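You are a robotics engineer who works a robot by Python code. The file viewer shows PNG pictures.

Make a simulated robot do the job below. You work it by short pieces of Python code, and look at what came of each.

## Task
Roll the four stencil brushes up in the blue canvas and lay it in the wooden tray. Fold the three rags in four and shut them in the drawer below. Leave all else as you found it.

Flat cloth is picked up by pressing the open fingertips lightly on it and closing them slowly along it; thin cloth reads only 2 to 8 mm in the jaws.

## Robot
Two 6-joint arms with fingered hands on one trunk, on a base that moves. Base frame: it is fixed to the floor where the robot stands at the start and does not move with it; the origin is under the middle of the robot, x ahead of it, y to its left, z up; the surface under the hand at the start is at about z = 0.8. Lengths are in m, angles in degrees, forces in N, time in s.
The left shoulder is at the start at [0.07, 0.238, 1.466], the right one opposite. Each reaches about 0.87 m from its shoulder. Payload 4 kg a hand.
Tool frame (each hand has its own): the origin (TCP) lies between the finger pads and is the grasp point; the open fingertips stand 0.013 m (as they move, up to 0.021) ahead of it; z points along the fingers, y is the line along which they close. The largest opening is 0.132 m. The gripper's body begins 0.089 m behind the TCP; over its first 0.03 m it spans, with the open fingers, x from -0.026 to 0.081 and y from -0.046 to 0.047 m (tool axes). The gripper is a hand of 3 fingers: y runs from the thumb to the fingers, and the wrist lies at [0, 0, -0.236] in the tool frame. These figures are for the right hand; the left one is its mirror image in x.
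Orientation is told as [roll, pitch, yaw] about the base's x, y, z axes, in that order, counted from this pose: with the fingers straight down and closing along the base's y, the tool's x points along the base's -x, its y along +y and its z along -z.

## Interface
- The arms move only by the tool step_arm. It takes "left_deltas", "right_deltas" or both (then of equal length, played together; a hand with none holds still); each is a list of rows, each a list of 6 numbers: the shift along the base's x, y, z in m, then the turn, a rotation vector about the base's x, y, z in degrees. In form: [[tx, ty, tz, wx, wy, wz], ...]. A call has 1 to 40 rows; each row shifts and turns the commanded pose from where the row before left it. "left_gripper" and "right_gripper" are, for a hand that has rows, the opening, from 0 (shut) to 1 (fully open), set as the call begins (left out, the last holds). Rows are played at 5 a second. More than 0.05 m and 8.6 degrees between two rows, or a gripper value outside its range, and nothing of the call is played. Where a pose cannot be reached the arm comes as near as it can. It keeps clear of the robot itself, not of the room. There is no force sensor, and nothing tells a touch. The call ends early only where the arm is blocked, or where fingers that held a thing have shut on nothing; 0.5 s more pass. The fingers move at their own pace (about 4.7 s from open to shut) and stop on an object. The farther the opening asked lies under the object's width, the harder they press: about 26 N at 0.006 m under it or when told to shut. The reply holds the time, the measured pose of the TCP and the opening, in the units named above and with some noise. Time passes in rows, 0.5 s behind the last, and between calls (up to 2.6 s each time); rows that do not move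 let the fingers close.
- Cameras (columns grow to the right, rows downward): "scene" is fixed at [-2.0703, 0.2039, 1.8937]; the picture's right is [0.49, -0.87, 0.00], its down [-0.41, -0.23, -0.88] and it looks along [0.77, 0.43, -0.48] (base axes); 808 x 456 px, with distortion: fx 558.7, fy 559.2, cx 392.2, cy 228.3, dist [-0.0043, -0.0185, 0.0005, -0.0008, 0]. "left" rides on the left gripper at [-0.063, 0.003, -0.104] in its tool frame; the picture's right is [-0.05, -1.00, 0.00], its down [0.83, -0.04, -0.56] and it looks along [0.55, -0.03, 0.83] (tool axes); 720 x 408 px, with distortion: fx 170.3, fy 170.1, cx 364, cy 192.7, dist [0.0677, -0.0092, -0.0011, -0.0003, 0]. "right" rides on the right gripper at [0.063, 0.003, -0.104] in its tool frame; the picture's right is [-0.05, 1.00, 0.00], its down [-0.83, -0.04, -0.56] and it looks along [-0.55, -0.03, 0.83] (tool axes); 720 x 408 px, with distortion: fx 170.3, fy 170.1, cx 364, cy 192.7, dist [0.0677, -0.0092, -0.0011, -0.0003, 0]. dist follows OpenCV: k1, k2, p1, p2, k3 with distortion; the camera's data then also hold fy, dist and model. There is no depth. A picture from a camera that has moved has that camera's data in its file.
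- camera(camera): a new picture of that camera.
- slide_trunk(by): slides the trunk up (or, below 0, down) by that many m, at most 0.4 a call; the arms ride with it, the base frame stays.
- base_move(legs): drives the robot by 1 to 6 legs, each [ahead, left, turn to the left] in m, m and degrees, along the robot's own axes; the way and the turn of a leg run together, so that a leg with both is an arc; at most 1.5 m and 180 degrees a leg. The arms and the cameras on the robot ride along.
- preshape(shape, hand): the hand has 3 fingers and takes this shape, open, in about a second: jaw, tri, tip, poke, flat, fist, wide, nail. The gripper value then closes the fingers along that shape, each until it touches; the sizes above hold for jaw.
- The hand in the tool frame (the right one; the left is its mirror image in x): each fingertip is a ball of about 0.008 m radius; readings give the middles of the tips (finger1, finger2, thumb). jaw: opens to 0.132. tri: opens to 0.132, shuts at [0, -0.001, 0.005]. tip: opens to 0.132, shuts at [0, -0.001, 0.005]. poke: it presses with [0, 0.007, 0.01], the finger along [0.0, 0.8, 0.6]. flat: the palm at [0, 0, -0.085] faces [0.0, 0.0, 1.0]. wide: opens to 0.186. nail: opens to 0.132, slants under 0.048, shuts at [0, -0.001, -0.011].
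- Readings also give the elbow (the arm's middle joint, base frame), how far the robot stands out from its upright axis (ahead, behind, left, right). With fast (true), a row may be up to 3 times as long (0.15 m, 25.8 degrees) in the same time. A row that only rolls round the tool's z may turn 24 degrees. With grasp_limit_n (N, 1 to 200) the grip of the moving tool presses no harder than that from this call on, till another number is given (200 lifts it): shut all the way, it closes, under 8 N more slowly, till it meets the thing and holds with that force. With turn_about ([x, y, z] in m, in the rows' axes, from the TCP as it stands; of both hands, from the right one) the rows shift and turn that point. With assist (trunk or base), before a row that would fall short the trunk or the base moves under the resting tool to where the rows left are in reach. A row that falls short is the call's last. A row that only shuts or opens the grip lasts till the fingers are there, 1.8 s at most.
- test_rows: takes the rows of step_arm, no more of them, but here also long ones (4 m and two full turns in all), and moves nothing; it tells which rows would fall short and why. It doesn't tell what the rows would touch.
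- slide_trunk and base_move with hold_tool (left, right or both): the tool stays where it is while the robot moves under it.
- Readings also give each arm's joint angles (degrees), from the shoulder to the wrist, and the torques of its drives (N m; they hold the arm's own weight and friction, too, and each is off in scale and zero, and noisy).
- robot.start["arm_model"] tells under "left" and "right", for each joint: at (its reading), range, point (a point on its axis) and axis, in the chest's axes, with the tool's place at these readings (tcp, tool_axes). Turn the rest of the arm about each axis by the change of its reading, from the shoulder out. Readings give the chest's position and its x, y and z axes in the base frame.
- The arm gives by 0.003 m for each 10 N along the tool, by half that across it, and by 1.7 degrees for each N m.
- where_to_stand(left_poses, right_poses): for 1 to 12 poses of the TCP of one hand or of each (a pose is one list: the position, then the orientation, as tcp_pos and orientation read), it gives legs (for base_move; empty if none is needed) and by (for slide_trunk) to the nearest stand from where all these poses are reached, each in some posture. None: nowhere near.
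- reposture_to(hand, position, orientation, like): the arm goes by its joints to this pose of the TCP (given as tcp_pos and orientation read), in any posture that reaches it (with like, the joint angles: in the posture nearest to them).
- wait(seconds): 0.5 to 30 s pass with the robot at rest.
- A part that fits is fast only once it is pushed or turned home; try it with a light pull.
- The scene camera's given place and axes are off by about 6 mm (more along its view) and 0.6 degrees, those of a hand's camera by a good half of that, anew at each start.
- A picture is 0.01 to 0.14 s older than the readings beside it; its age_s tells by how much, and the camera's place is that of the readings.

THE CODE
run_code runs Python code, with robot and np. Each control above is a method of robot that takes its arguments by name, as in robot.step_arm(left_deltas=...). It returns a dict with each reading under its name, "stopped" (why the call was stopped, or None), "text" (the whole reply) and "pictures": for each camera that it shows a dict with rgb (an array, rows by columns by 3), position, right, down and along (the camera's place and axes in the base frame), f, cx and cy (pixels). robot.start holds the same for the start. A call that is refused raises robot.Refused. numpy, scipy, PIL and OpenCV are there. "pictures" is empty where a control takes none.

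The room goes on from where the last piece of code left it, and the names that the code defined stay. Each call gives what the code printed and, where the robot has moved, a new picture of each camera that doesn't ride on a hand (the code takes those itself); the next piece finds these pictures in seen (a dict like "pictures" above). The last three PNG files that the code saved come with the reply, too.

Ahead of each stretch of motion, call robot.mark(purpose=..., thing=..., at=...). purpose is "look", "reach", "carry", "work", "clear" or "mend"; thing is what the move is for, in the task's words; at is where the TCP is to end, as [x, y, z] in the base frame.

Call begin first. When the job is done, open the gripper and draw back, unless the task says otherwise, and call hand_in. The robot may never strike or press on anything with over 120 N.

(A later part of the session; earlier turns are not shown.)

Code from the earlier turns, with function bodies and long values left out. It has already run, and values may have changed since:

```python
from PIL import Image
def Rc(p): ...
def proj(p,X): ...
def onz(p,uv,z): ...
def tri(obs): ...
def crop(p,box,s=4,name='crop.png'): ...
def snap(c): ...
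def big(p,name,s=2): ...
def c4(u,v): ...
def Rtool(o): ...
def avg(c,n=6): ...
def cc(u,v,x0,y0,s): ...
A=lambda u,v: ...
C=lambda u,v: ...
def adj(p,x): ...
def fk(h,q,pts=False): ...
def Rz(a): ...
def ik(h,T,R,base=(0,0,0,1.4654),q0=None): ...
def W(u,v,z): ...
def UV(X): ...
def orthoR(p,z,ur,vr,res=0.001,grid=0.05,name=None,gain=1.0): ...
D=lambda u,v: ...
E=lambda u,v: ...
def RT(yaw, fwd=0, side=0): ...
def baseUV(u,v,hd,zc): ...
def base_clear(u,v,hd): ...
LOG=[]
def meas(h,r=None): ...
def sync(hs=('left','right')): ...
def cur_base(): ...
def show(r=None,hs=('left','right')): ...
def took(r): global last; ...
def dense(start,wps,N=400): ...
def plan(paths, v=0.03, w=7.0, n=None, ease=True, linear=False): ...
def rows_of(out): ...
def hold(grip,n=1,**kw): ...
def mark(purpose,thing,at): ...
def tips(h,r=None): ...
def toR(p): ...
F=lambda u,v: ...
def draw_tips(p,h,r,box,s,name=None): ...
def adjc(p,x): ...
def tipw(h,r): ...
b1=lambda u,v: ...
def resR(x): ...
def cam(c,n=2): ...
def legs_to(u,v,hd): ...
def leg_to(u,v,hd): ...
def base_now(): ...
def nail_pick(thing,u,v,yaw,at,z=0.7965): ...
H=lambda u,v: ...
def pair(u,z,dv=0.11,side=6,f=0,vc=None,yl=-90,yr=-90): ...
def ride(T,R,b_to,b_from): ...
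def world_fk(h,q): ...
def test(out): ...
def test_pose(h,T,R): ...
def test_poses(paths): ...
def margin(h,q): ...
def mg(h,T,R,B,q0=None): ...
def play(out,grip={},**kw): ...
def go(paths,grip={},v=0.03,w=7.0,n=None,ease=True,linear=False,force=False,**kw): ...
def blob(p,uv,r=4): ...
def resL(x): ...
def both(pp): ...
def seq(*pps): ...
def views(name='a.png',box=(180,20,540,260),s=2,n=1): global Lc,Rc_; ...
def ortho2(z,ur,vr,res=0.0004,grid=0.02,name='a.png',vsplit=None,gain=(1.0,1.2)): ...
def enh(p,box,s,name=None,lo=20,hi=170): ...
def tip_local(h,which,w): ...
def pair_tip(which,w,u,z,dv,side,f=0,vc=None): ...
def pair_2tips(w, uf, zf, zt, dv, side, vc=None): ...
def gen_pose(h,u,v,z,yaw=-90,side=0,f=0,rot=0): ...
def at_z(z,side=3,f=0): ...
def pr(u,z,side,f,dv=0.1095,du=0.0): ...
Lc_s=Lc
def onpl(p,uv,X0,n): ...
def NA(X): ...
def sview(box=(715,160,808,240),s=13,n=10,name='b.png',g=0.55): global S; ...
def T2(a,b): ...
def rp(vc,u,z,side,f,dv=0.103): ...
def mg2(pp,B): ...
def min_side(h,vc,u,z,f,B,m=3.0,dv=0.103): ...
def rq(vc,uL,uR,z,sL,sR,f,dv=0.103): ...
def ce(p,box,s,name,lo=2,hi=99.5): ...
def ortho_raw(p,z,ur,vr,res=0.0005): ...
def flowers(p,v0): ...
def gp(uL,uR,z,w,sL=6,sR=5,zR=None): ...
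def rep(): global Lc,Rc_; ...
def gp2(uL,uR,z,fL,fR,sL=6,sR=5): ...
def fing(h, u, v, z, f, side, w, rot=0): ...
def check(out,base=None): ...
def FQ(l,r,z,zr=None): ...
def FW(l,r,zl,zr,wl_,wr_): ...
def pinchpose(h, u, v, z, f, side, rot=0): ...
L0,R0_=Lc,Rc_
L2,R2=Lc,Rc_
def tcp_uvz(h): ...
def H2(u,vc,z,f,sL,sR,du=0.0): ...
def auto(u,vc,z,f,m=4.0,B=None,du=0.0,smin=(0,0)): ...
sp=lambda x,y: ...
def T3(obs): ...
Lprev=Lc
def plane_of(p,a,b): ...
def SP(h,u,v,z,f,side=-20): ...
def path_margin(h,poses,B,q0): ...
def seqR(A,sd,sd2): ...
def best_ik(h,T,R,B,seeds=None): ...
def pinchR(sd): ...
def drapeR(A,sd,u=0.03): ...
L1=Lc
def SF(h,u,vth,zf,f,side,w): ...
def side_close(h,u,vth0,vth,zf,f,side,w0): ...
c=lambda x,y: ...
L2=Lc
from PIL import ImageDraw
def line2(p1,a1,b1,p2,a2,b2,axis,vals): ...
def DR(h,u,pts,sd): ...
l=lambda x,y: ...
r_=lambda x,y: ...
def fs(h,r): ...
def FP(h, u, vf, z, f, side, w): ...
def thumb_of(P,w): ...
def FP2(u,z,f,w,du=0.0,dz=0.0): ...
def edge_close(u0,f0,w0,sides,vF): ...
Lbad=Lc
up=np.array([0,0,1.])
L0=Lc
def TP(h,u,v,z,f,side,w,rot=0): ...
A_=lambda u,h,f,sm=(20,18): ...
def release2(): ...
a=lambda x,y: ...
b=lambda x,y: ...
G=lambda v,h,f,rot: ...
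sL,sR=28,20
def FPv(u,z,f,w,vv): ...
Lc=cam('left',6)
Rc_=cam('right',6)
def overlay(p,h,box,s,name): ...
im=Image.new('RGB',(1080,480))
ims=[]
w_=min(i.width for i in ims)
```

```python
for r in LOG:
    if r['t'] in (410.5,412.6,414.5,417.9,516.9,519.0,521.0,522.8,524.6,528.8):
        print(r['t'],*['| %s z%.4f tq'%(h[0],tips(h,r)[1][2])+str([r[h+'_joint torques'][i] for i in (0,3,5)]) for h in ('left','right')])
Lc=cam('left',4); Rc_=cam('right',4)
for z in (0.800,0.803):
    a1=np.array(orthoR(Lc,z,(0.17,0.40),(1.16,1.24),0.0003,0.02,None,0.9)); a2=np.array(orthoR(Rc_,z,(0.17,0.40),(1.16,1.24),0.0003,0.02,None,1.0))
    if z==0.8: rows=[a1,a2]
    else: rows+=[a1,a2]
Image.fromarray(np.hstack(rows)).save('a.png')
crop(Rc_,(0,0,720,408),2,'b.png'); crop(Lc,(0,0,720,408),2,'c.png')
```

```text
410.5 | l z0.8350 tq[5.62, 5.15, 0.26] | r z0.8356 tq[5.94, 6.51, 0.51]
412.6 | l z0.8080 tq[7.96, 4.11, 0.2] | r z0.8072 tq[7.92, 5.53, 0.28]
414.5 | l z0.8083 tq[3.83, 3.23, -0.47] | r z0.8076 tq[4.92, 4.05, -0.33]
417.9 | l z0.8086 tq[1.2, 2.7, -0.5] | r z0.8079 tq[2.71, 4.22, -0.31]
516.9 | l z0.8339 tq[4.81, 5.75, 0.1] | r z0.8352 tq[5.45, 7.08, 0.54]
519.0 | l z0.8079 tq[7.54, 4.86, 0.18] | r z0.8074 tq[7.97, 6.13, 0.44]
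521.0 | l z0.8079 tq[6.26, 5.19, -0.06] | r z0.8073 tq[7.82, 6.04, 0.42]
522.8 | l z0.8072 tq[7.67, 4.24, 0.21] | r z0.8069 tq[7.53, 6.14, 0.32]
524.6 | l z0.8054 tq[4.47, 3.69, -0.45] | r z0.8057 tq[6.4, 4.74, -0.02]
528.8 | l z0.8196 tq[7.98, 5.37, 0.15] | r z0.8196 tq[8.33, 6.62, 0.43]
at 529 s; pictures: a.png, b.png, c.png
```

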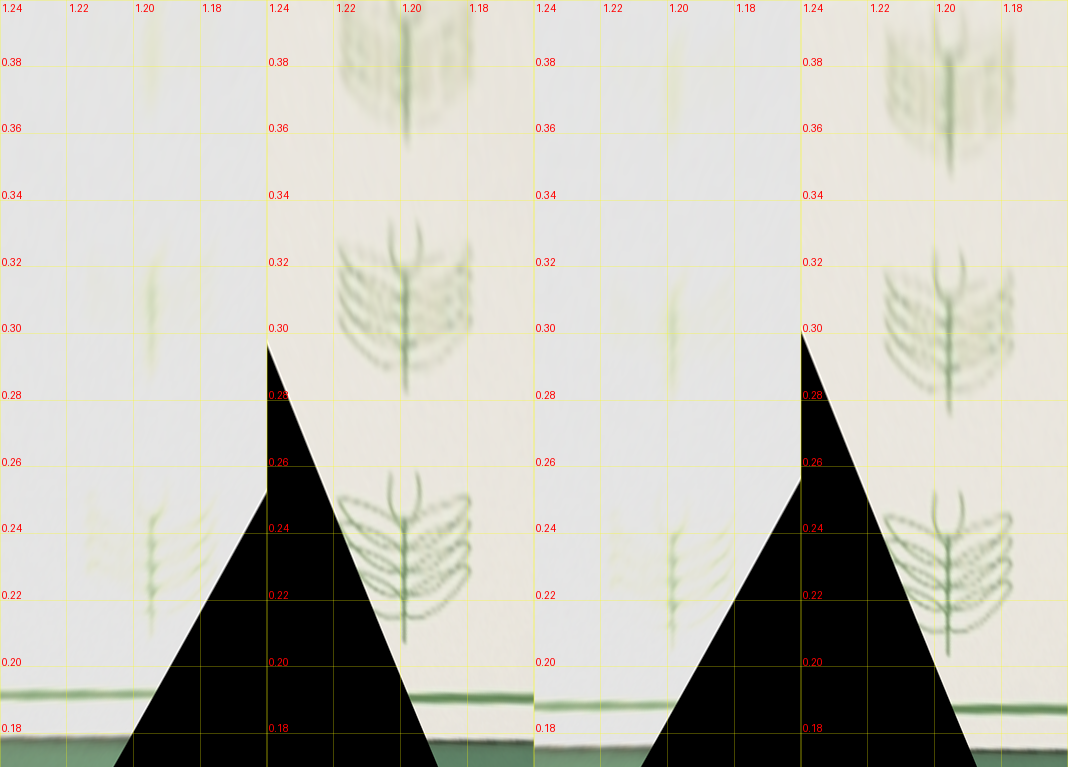

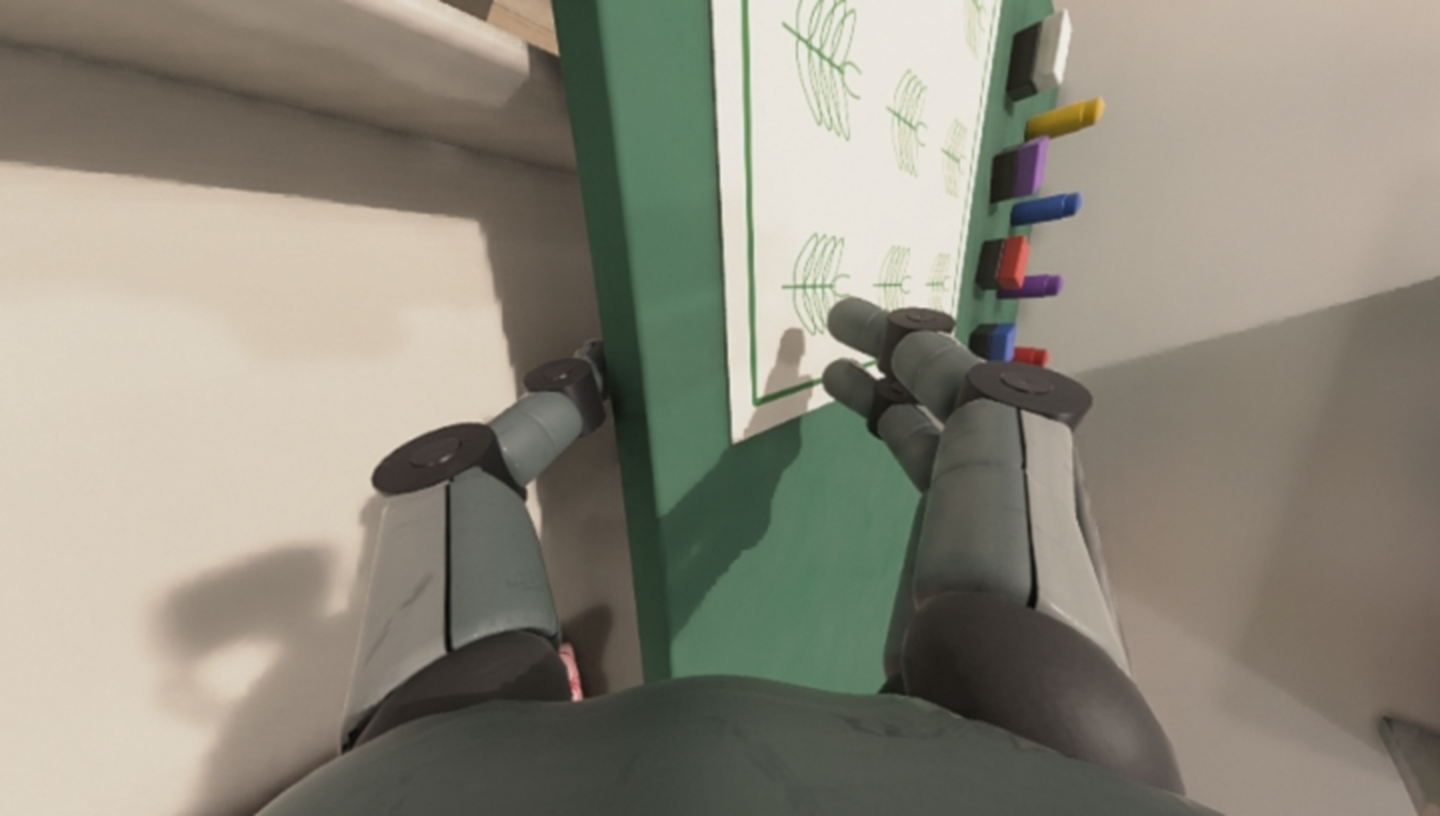

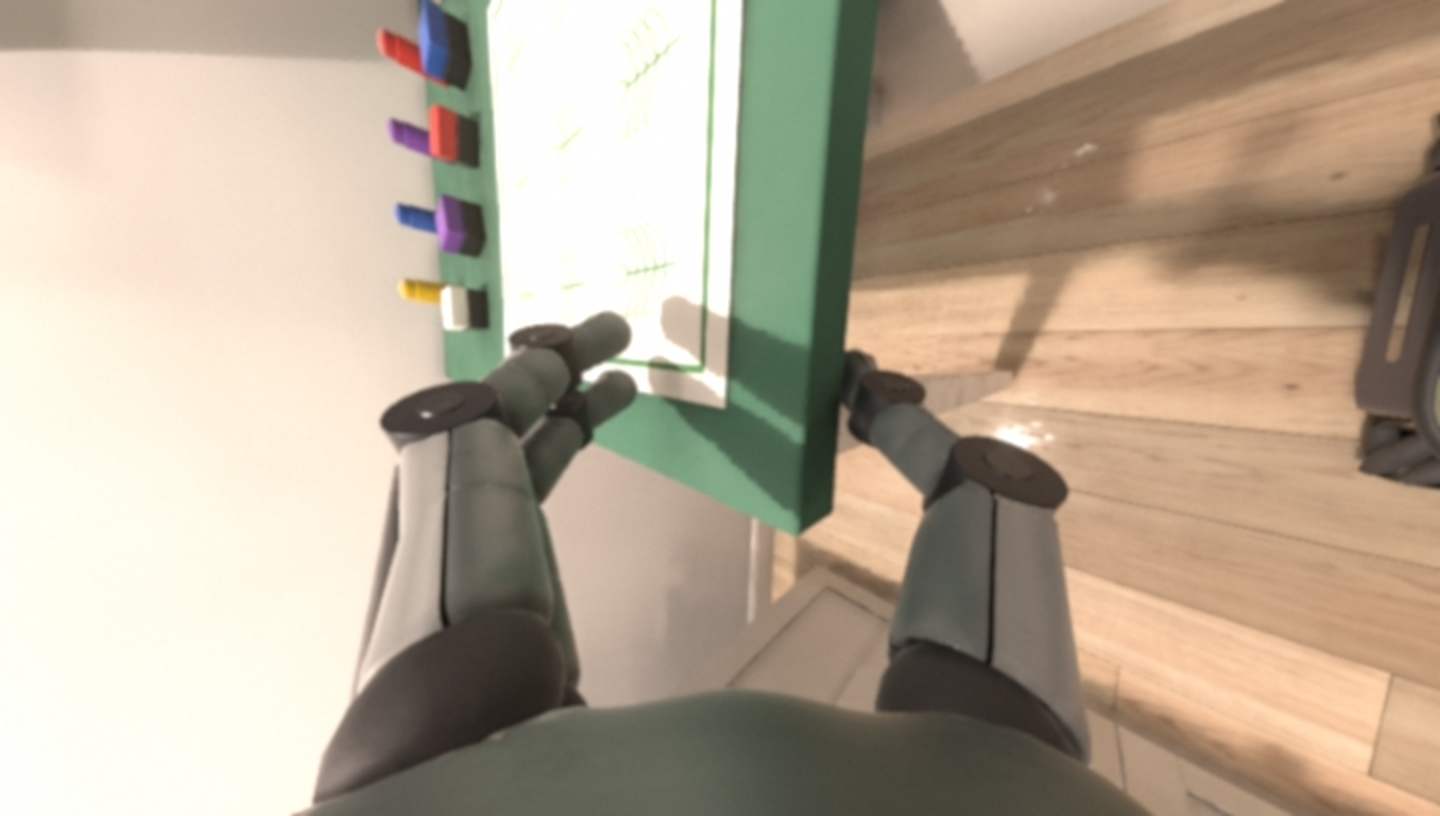

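```python
import time
mark('look','cream rag',W(0.15,1.15,1.17))
Rp=[FP('right',0.185,1.089,0.823,45,sR,0.07),FP('right',0.165,1.089,0.87,45,22,0.07),gen_pose('right',0.14,1.12,1.02,side=32,f=45),gen_pose('right',0.16,1.14,1.17,side=38,f=48)]
t0=time.time(); go({'right':Rp},v=0.03,w=5); print('wall',time.time()-t0)
t0=time.time(); took(robot.wait(seconds=2)); print('wall',time.time()-t0)
views('a.png',(0,0,720,408),1,3)
ce(Lc,(300,120,400,220),9,'b.png',lo=0.5,hi=100)
```

```text
check right rows 16 min margin 6.7 at 15 worst err 0.0000 q end [  8.  -5.   0. 126.  34. -89.  -5.]
t 532.3 stopped None base [-0.2772, 1.2448, -4.6] chest z 1.4097
right uvz [0.1596 1.1405 1.1704] err mm [-0.4  0.5  0.4] rot err [-0.3 -0.  -0.1] w 0.07 q [7.7, -6.2, 0.0, 126.8, 33.2, -89.6, -5.5] tq [9.18, -1.55, -0.15, 5.51, 0.42, 0.68, -0.01]
wall 1.9853110313415527
wall 0.8104405403137207
at 534 s; pictures: scene, a.png, b.png
```

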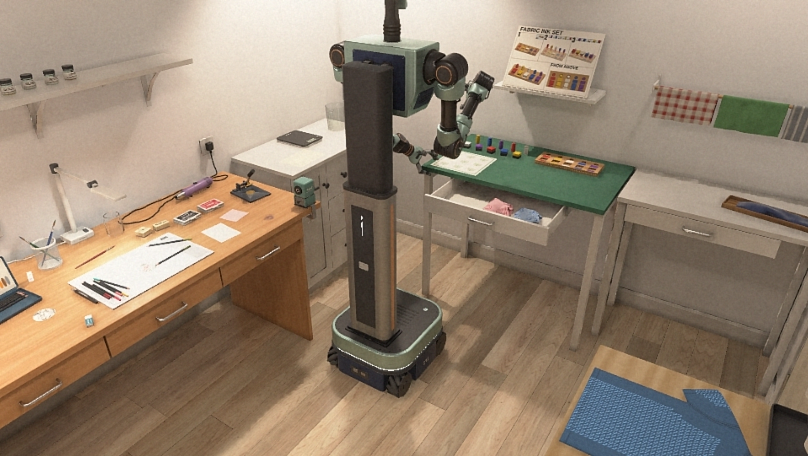

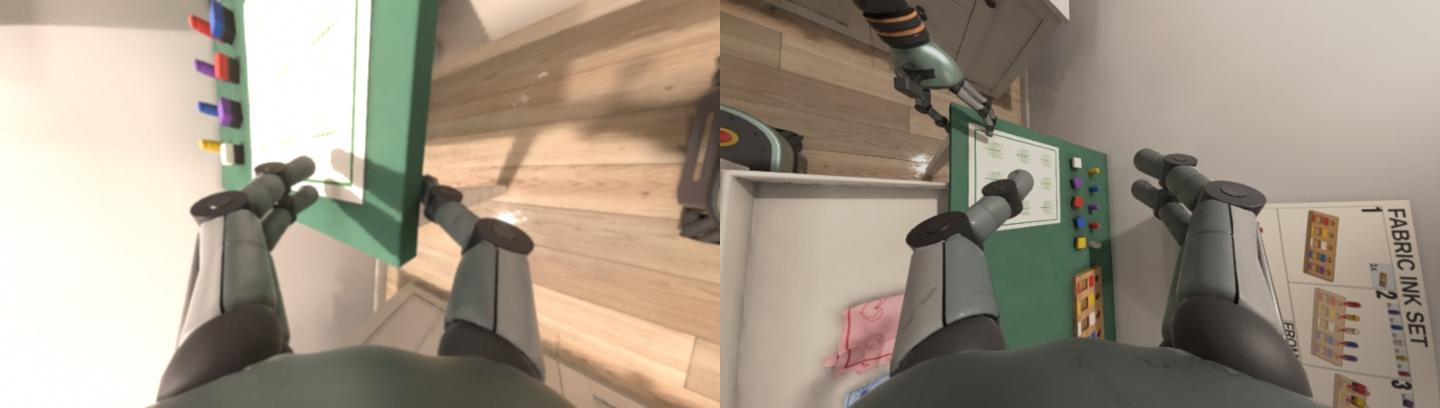

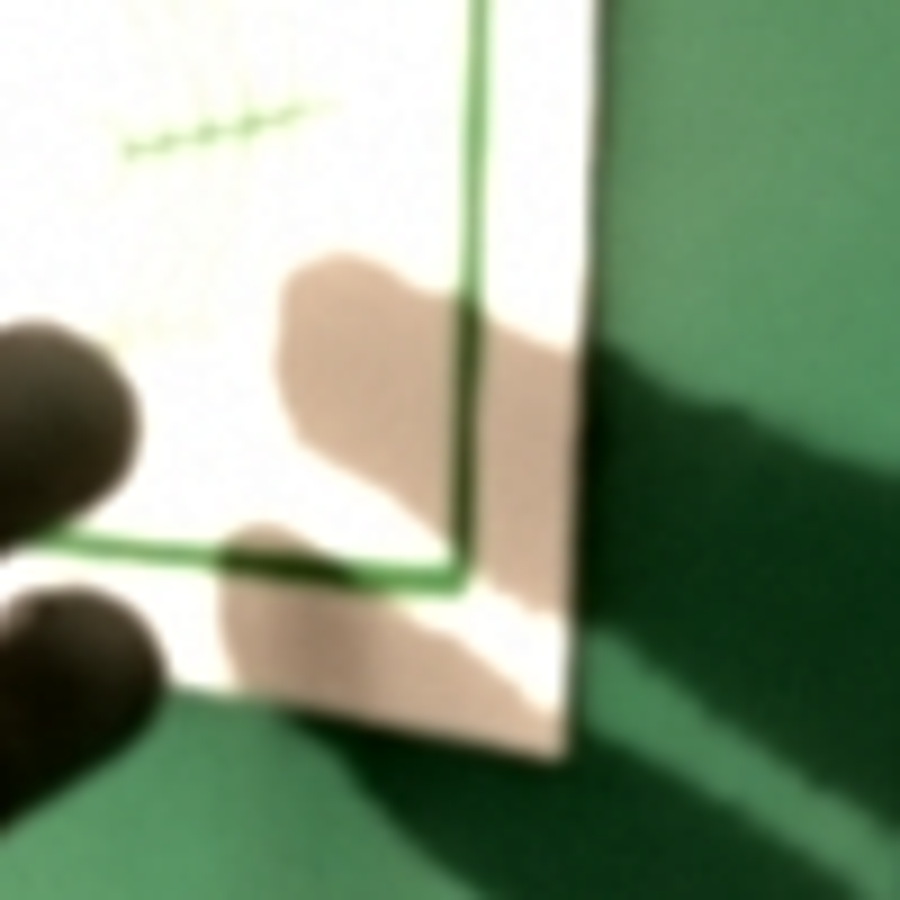

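```python
Lc=cam('left',16)
a_=Lc['rgb'][150:215,310:375].astype(float)
g=a_[...,0]; im=np.clip((g-120)/(230-120)*255,0,255).astype(np.uint8)
Image.fromarray(im).resize((910,910),Image.BICUBIC).save('a.png')
print(np.round(a_[38:48,18:42,0]).astype(int))
print(UV(onz(Lc,(300+330/9-.5,120+650/9-.5),0.802)))
orthoR(Lc,0.802,(0.165,0.24),(1.27,1.335),0.00008,0.01,'b.png',1.0)
Rc_=cam('right',12); im=orthoR(Rc_,0.802,(0.15,0.45),(1.05,1.35),0.0003,1,None,1.0)
a_=np.array(im).astype(float); Image.fromarray(np.clip((a_-130)*2.8,0,255).astype(np.uint8)).save('c.png')
```

```text
[[196 192 188 183 178 175 173 172 174 176 179 184 191 197 204 212 221 233 247 253 255 255 255 255]
 [194 191 186 182 178 175 172 172 173 175 178 182 189 196 203 208 211 219 231 243 250 252 254 255]
 [194 190 185 182 178 174 172 171 172 174 176 180 186 193 201 205 207 210 215 221 228 234 243 252]
 [194 189 184 181 178 174 172 172 172 173 175 179 185 192 198 202 205 207 208 210 213 216 223 239]
 [193 189 184 181 177 175 173 172 172 173 174 179 184 190 196 201 204 206 207 208 209 210 214 223]
 [193 189 185 181 178 176 174 173 173 173 175 178 183 190 196 200 202 205 206 207 208 210 212 215]
 [192 189 185 181 179 176 174 173 173 174 176 179 183 189 196 200 202 204 205 206 207 209 212 213]
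 [189 186 183 180 178 176 175 174 174 174 176 178 183 188 195 199 201 203 205 206 207 209 211 212]
 [177 175 175 173 173 173 174 173 174 175 176 179 183 188 194 198 201 203 205 206 207 208 209 211]
 [154 154 152 152 154 157 160 164 168 171 174 177 182 187 194 198 200 202 205 205 205 207 208 210]]
[0.2052 1.3166 0.802 ]
at 534 s; pictures: a.png, b.png, c.png
```

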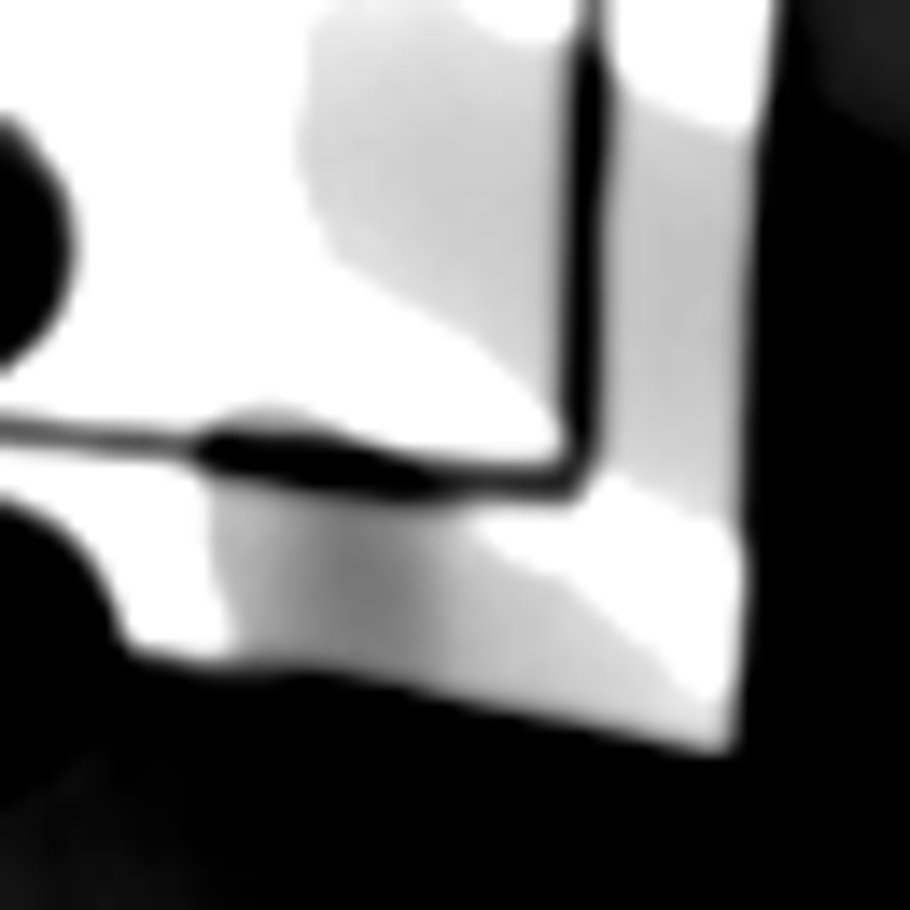

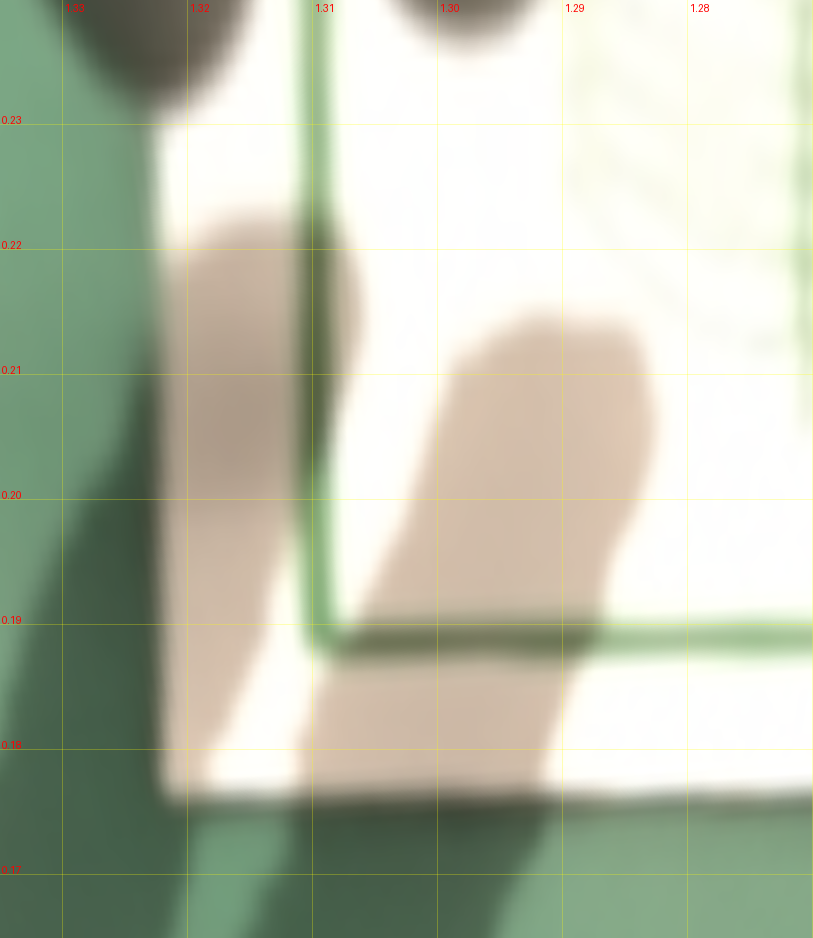

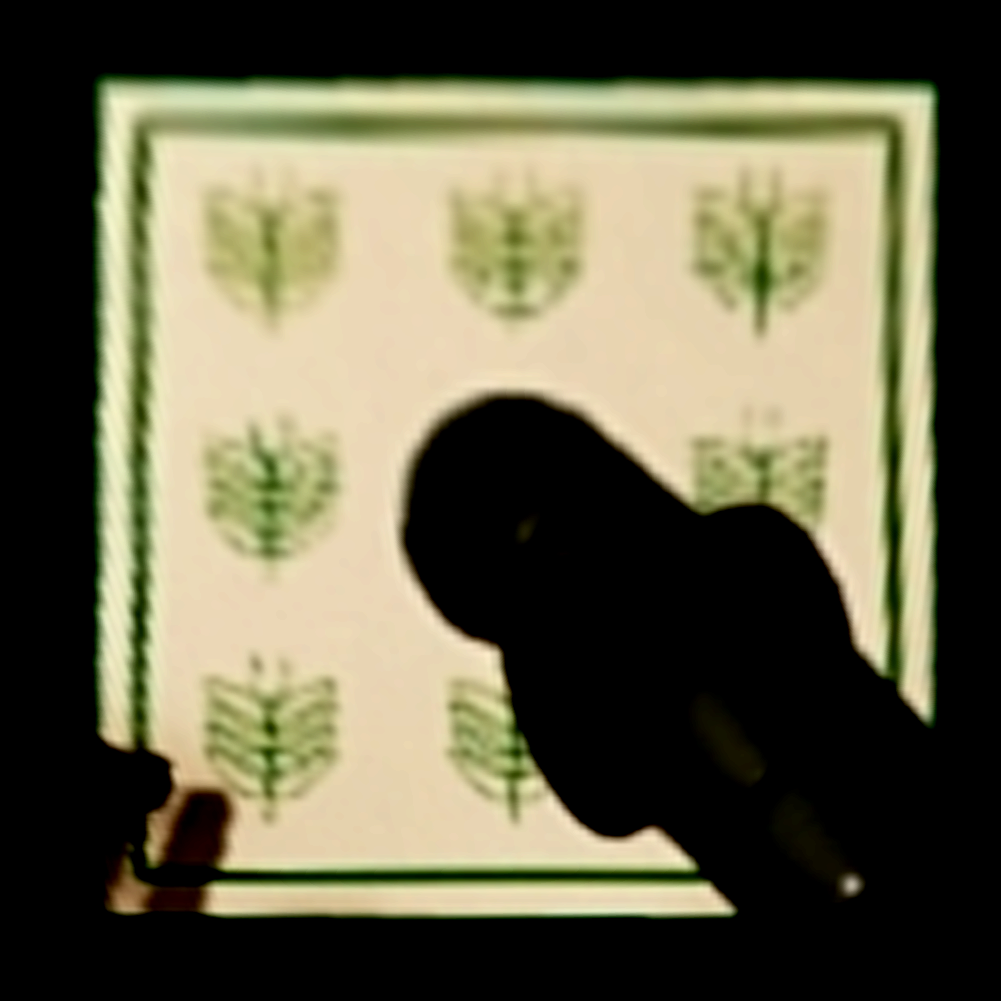

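```python
mark('mend','cream rag',W(0.235,1.285,0.81))
Lp=[FP('left',0.185,1.3195,0.824,45,sL,0.07),FP('left',0.165,1.3195,0.88,42,sL,0.07),gen_pose('left',0.19,1.30,0.925,side=25,f=18),gen_pose('left',0.235,1.29,0.935,side=20,f=0)]
go({'left':Lp},grip={'left':0.08},v=0.025,w=6)
took(robot.slide_trunk(by=-0.10)); sync(); show()
took(robot.wait(seconds=1))
views('a.png',(0,0,720,408),1,3)
orthoR(Lc,0.802,(0.15,0.33),(1.19,1.37),0.0002,0.02,'b.png',0.95)
print(tips('left'))
```

```text
check left rows 13 min margin 1.0 at 8 worst err 0.0001 q end [ 38.  -9.   0.  53.  13. -89.   6.]
Traceback (most recent call last):
  File "code212", line 3, in <module>
    go({'left':Lp},grip={'left':0.08},v=0.025,w=6)
    ~~^^^^^^^^^^^^^^^^^^^^^^^^^^^^^^^^^^^^^^^^^^^^
  File "code41", line 22, in go
    out=plan(paths,v,w,n,ease,linear); check(out)
                                       ~~~~~^^^^^
  File "code110", line 10, in check
    if mmin<99: raise RuntimeError('margin too small')
                ^^^^^^^^^^^^^^^^^^^^^^^^^^^^^^^^^^^^^^
RuntimeError: margin too small
at 534 s; pictures: none, as the robot has not moved
```

```python
Lp=[FP('left',0.185,1.3195,0.824,45,sL,0.07),FP('left',0.165,1.3195,0.88,42,sL,0.07),gen_pose('left',0.19,1.305,0.925,side=27,f=18),gen_pose('left',0.235,1.294,0.935,side=23,f=0)]
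go({'left':Lp},grip={'left':0.08},v=0.025,w=6)
took(robot.slide_trunk(by=-0.10)); sync(); show()
views('a.png',(0,0,720,408),1,3)
orthoR(Lc,0.802,(0.15,0.33),(1.19,1.37),0.0002,0.02,'b.png',0.95)
print(tips('left'))
```

```text
check left rows 13 min margin 2.9 at 7 worst err 0.0001 q end [ 38.  -7.   0.  53.  17. -89.   5.]
t 537.4 stopped None base [-0.2772, 1.2448, -4.6] chest z 1.4097
left uvz [0.2342 1.2937 0.9345] err mm [-0.8 -0.3 -0.5] rot err [ 0.2 -0.  -0.3] w 0.079 q [36.7, -7.4, 0.0, 55.0, 16.8, -90.0, 4.6] tq [15.36, -2.26, 0.33, 5.75, 0.39, 0.04, 0.08]
t 539.1 stopped None base [-0.2772, 1.2448, -4.6] chest z 1.3103
left uvz [0.2343 1.2934 0.8352] err mm [0. 0. 0.] rot err [0. 0. 0.] w 0.079 q [36.8, -7.4, 0.0, 54.9, 16.8, -89.9, 4.5] tq [15.74, -1.77, 0.34, 5.26, 0.45, 0.05, 0.03]
right uvz [0.1593 1.14   1.0709] err mm [0. 0. 0.] rot err [0. 0. 0.] w 0.07 q [7.5, -6.1, 0.0, 127.0, 33.3, -89.5, -5.5] tq [8.71, -1.28, -0.16, 5.49, 0.5, 0.76, -0.02]
[[0.2821 1.28   0.8355]
 [0.282  1.3018 0.8256]
 [0.1854 1.2921 0.8301]]
at 539 s; pictures: scene, a.png, b.png
```

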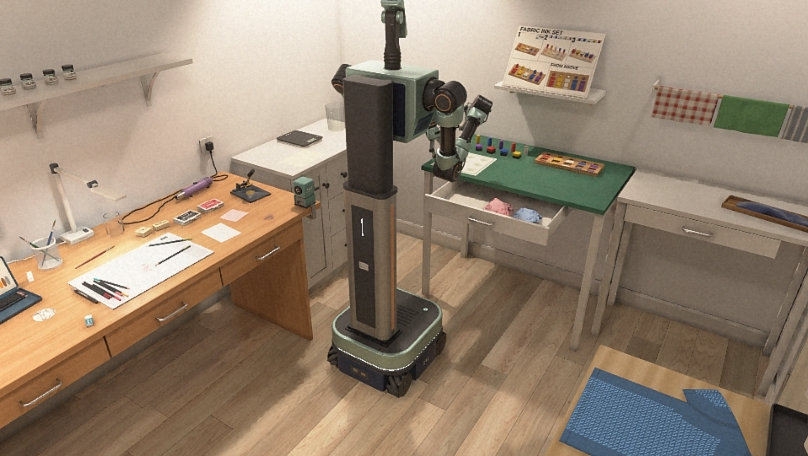

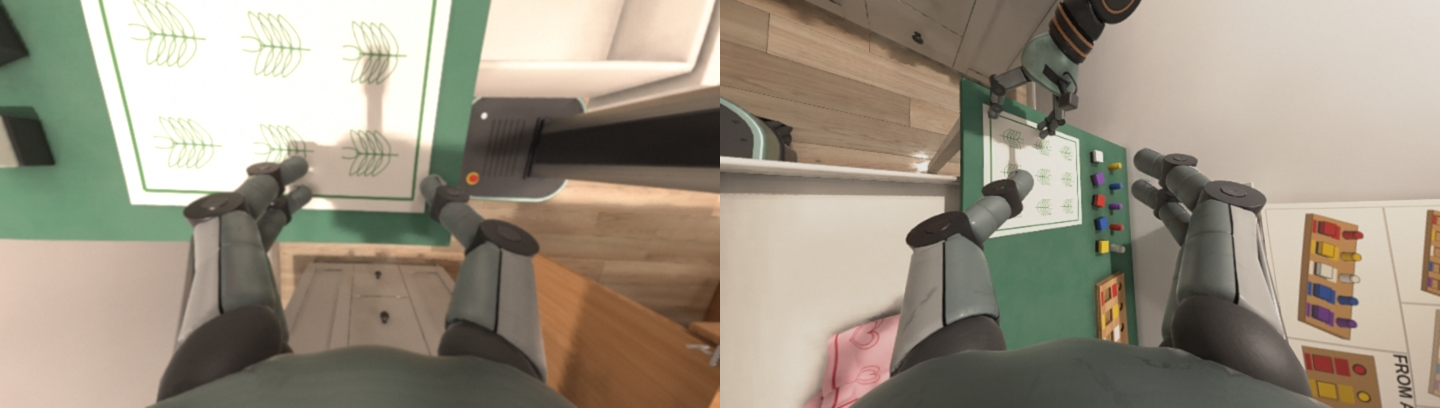

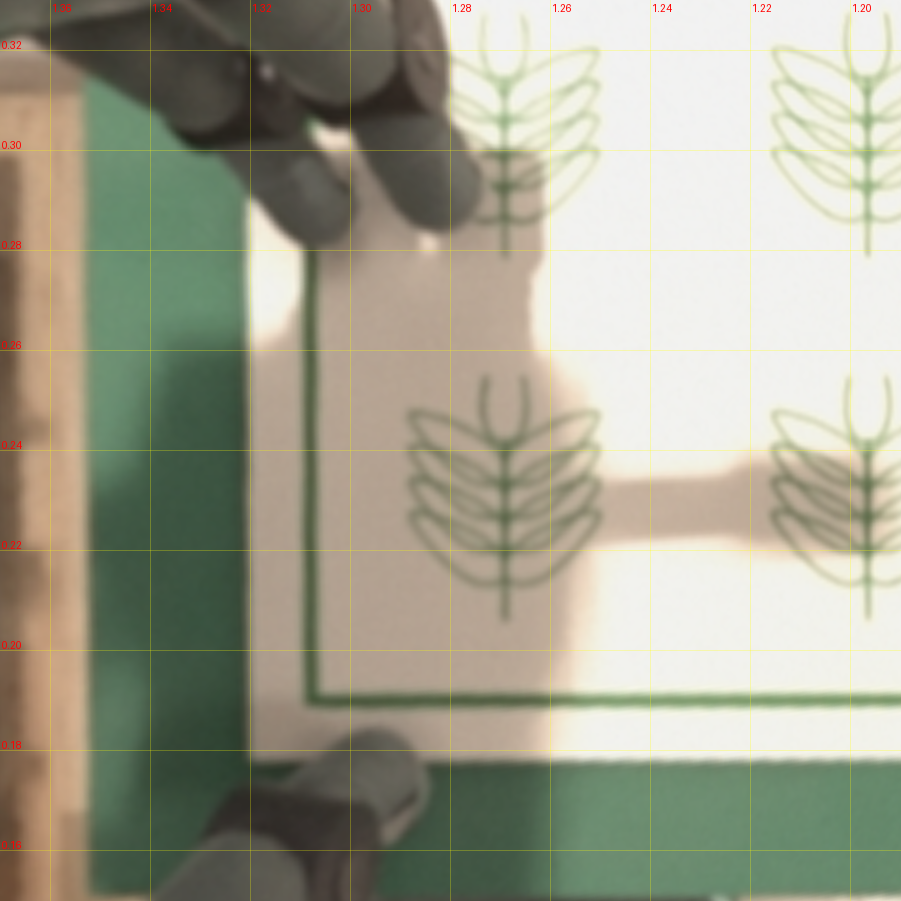

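```python
P=FP('left',0.29,1.3045,0.8062,2.6,23,0.08); print(thumb_of(P,0.08))
go({'left':[(P[0]+0.008*up,P[1]),P]},v=0.008)
print(tips('left'))
Lc=cam('left',2); orthoR(Lc,0.802,(0.15,0.33),(1.23,1.35),0.0002,0.02,'a.png',0.95)
for w_ in (0.07,0.06): hold({'left':w_},n=2); print(tips('left'))
Lc=cam('left',3); orthoR(Lc,0.802,(0.15,0.33),(1.23,1.35),0.0002,0.02,'b.png',0.95)
crop(Lc,(260,110,480,250),6,'c.png')
```

```text
[0.1928 1.2938 0.8074]
check left rows 5 min margin 7.7 at 0 worst err 0.0001 q end [ 37.  -7.   0.  49.  17. -83.   2.]
t 540.6 stopped None base [-0.2772, 1.2448, -4.6] chest z 1.3104
left uvz [0.2426 1.2954 0.8162] err mm [0.9 0.  2.9] rot err [-0.3 -0.2  0.1] w 0.0784 q [36.9, -6.8, 0.0, 51.1, 17.7, -83.9, 2.4] tq [12.26, -0.94, 0.34, 3.64, -0.24, -0.02, 0.18]
[[0.2904 1.2823 0.8187]
 [0.2898 1.3039 0.809 ]
 [0.1932 1.2941 0.8098]]
SHORT ['stopped in row 2 (left hand): the held thing left the tool; the commanded pose is now the measured one']
t 542.1 stopped stopped in row 2 (left hand): the held thing left the tool; the commanded pose is now the measured one base [-0.2772, 1.2448, -4.6] chest z 1.3102
left uvz [0.2438 1.2957 0.8167] err mm [0. 0. 0.] rot err [0. 0. 0.] w 0.07 q [36.5, -6.9, 0.0, 52.0, 17.5, -83.8, 2.4] tq [14.47, -1.57, 0.33, 5.06, 0.25, 0.24, 0.13]
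[[0.2868 1.283  0.8198]
 [0.2872 1.3054 0.8098]
 [0.2003 1.2947 0.8101]]
t 543.4 stopped None base [-0.2772, 1.2448, -4.6] chest z 1.3103
left uvz [0.2428 1.2961 0.8167] err mm [-1.   0.3  0. ] rot err [ 0.   0.2 -0.1] w 0.0582 q [36.4, -6.8, 0.0, 52.1, 17.5, -84.0, 2.4] tq [14.32, -1.38, 0.34, 4.16, 0.21, 0.01, 0.15]
[[0.2799 1.2835 0.8186]
 [0.2791 1.3052 0.8092]
 [0.2048 1.2943 0.8112]]
at 543 s; pictures: scene, a.png, b.png, c.png
```

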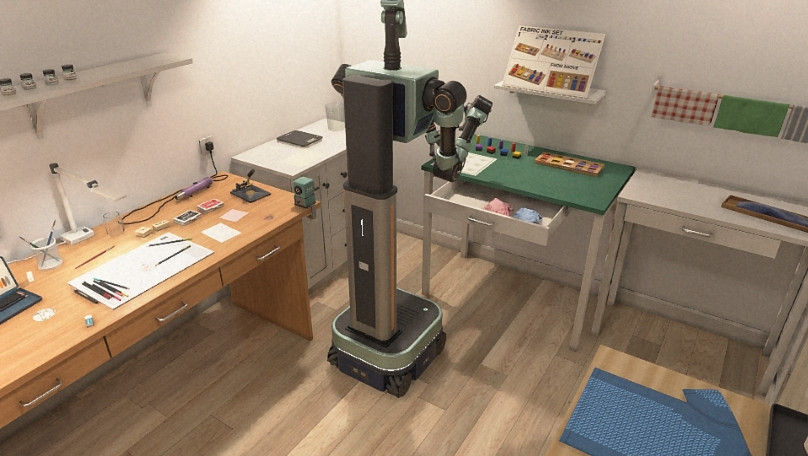

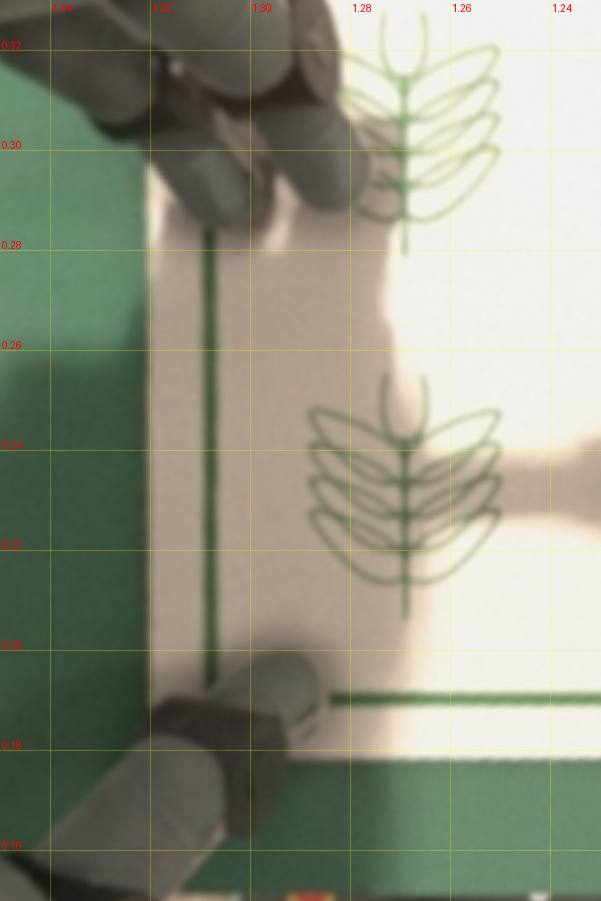

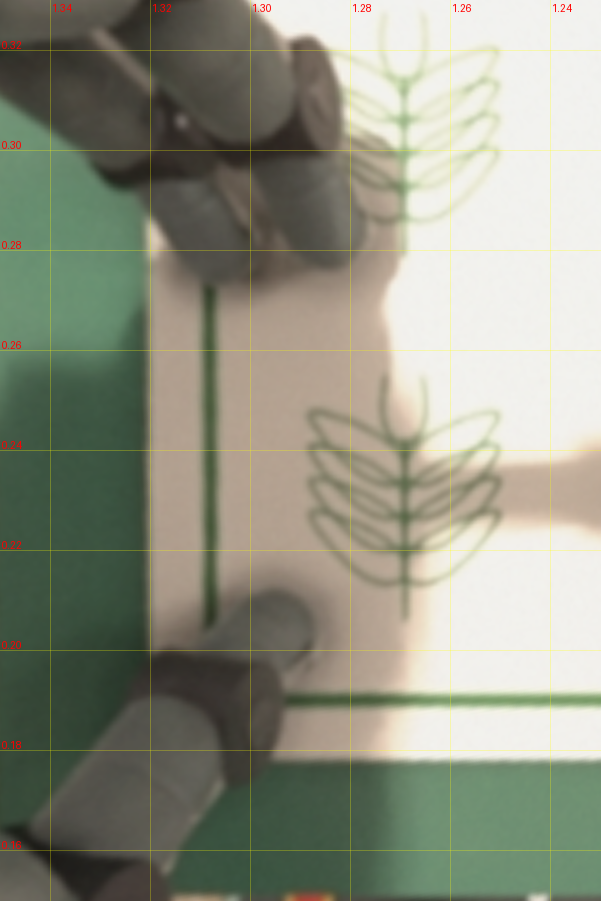

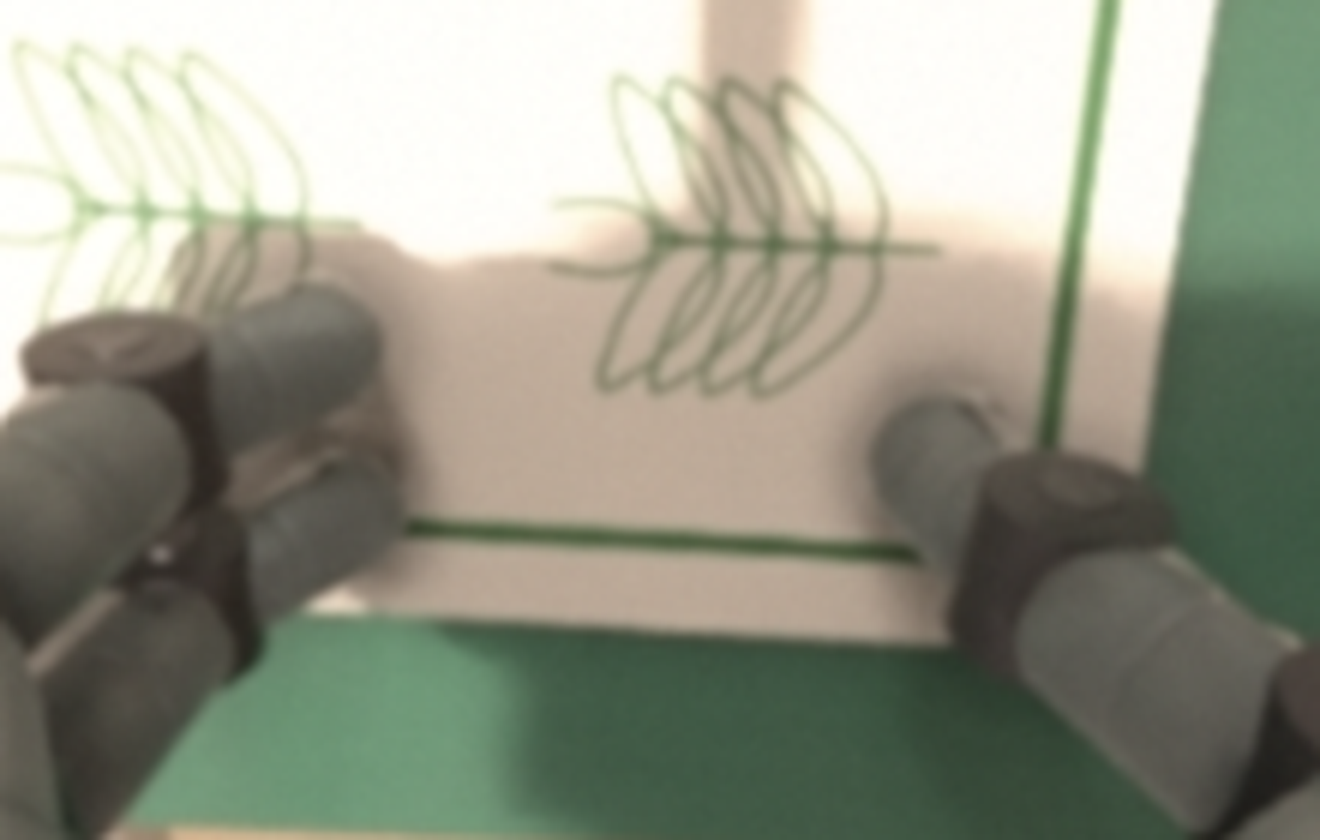

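```python
from PIL import Image
S=robot.camera(camera='scene')['pictures']['scene']
Image.fromarray(S['rgb']).resize((1616,912),Image.LANCZOS).save('s.png')
L=robot.camera(camera='left')['pictures']['left']
Image.fromarray(L['rgb']).resize((1440,816),Image.LANCZOS).save('l.png')
R_=robot.camera(camera='right')['pictures']['right']
Image.fromarray(R_['rgb']).resize((1440,816),Image.LANCZOS).save('r.png')
```

```text
at 543 s; pictures: s.png, l.png, r.png
```

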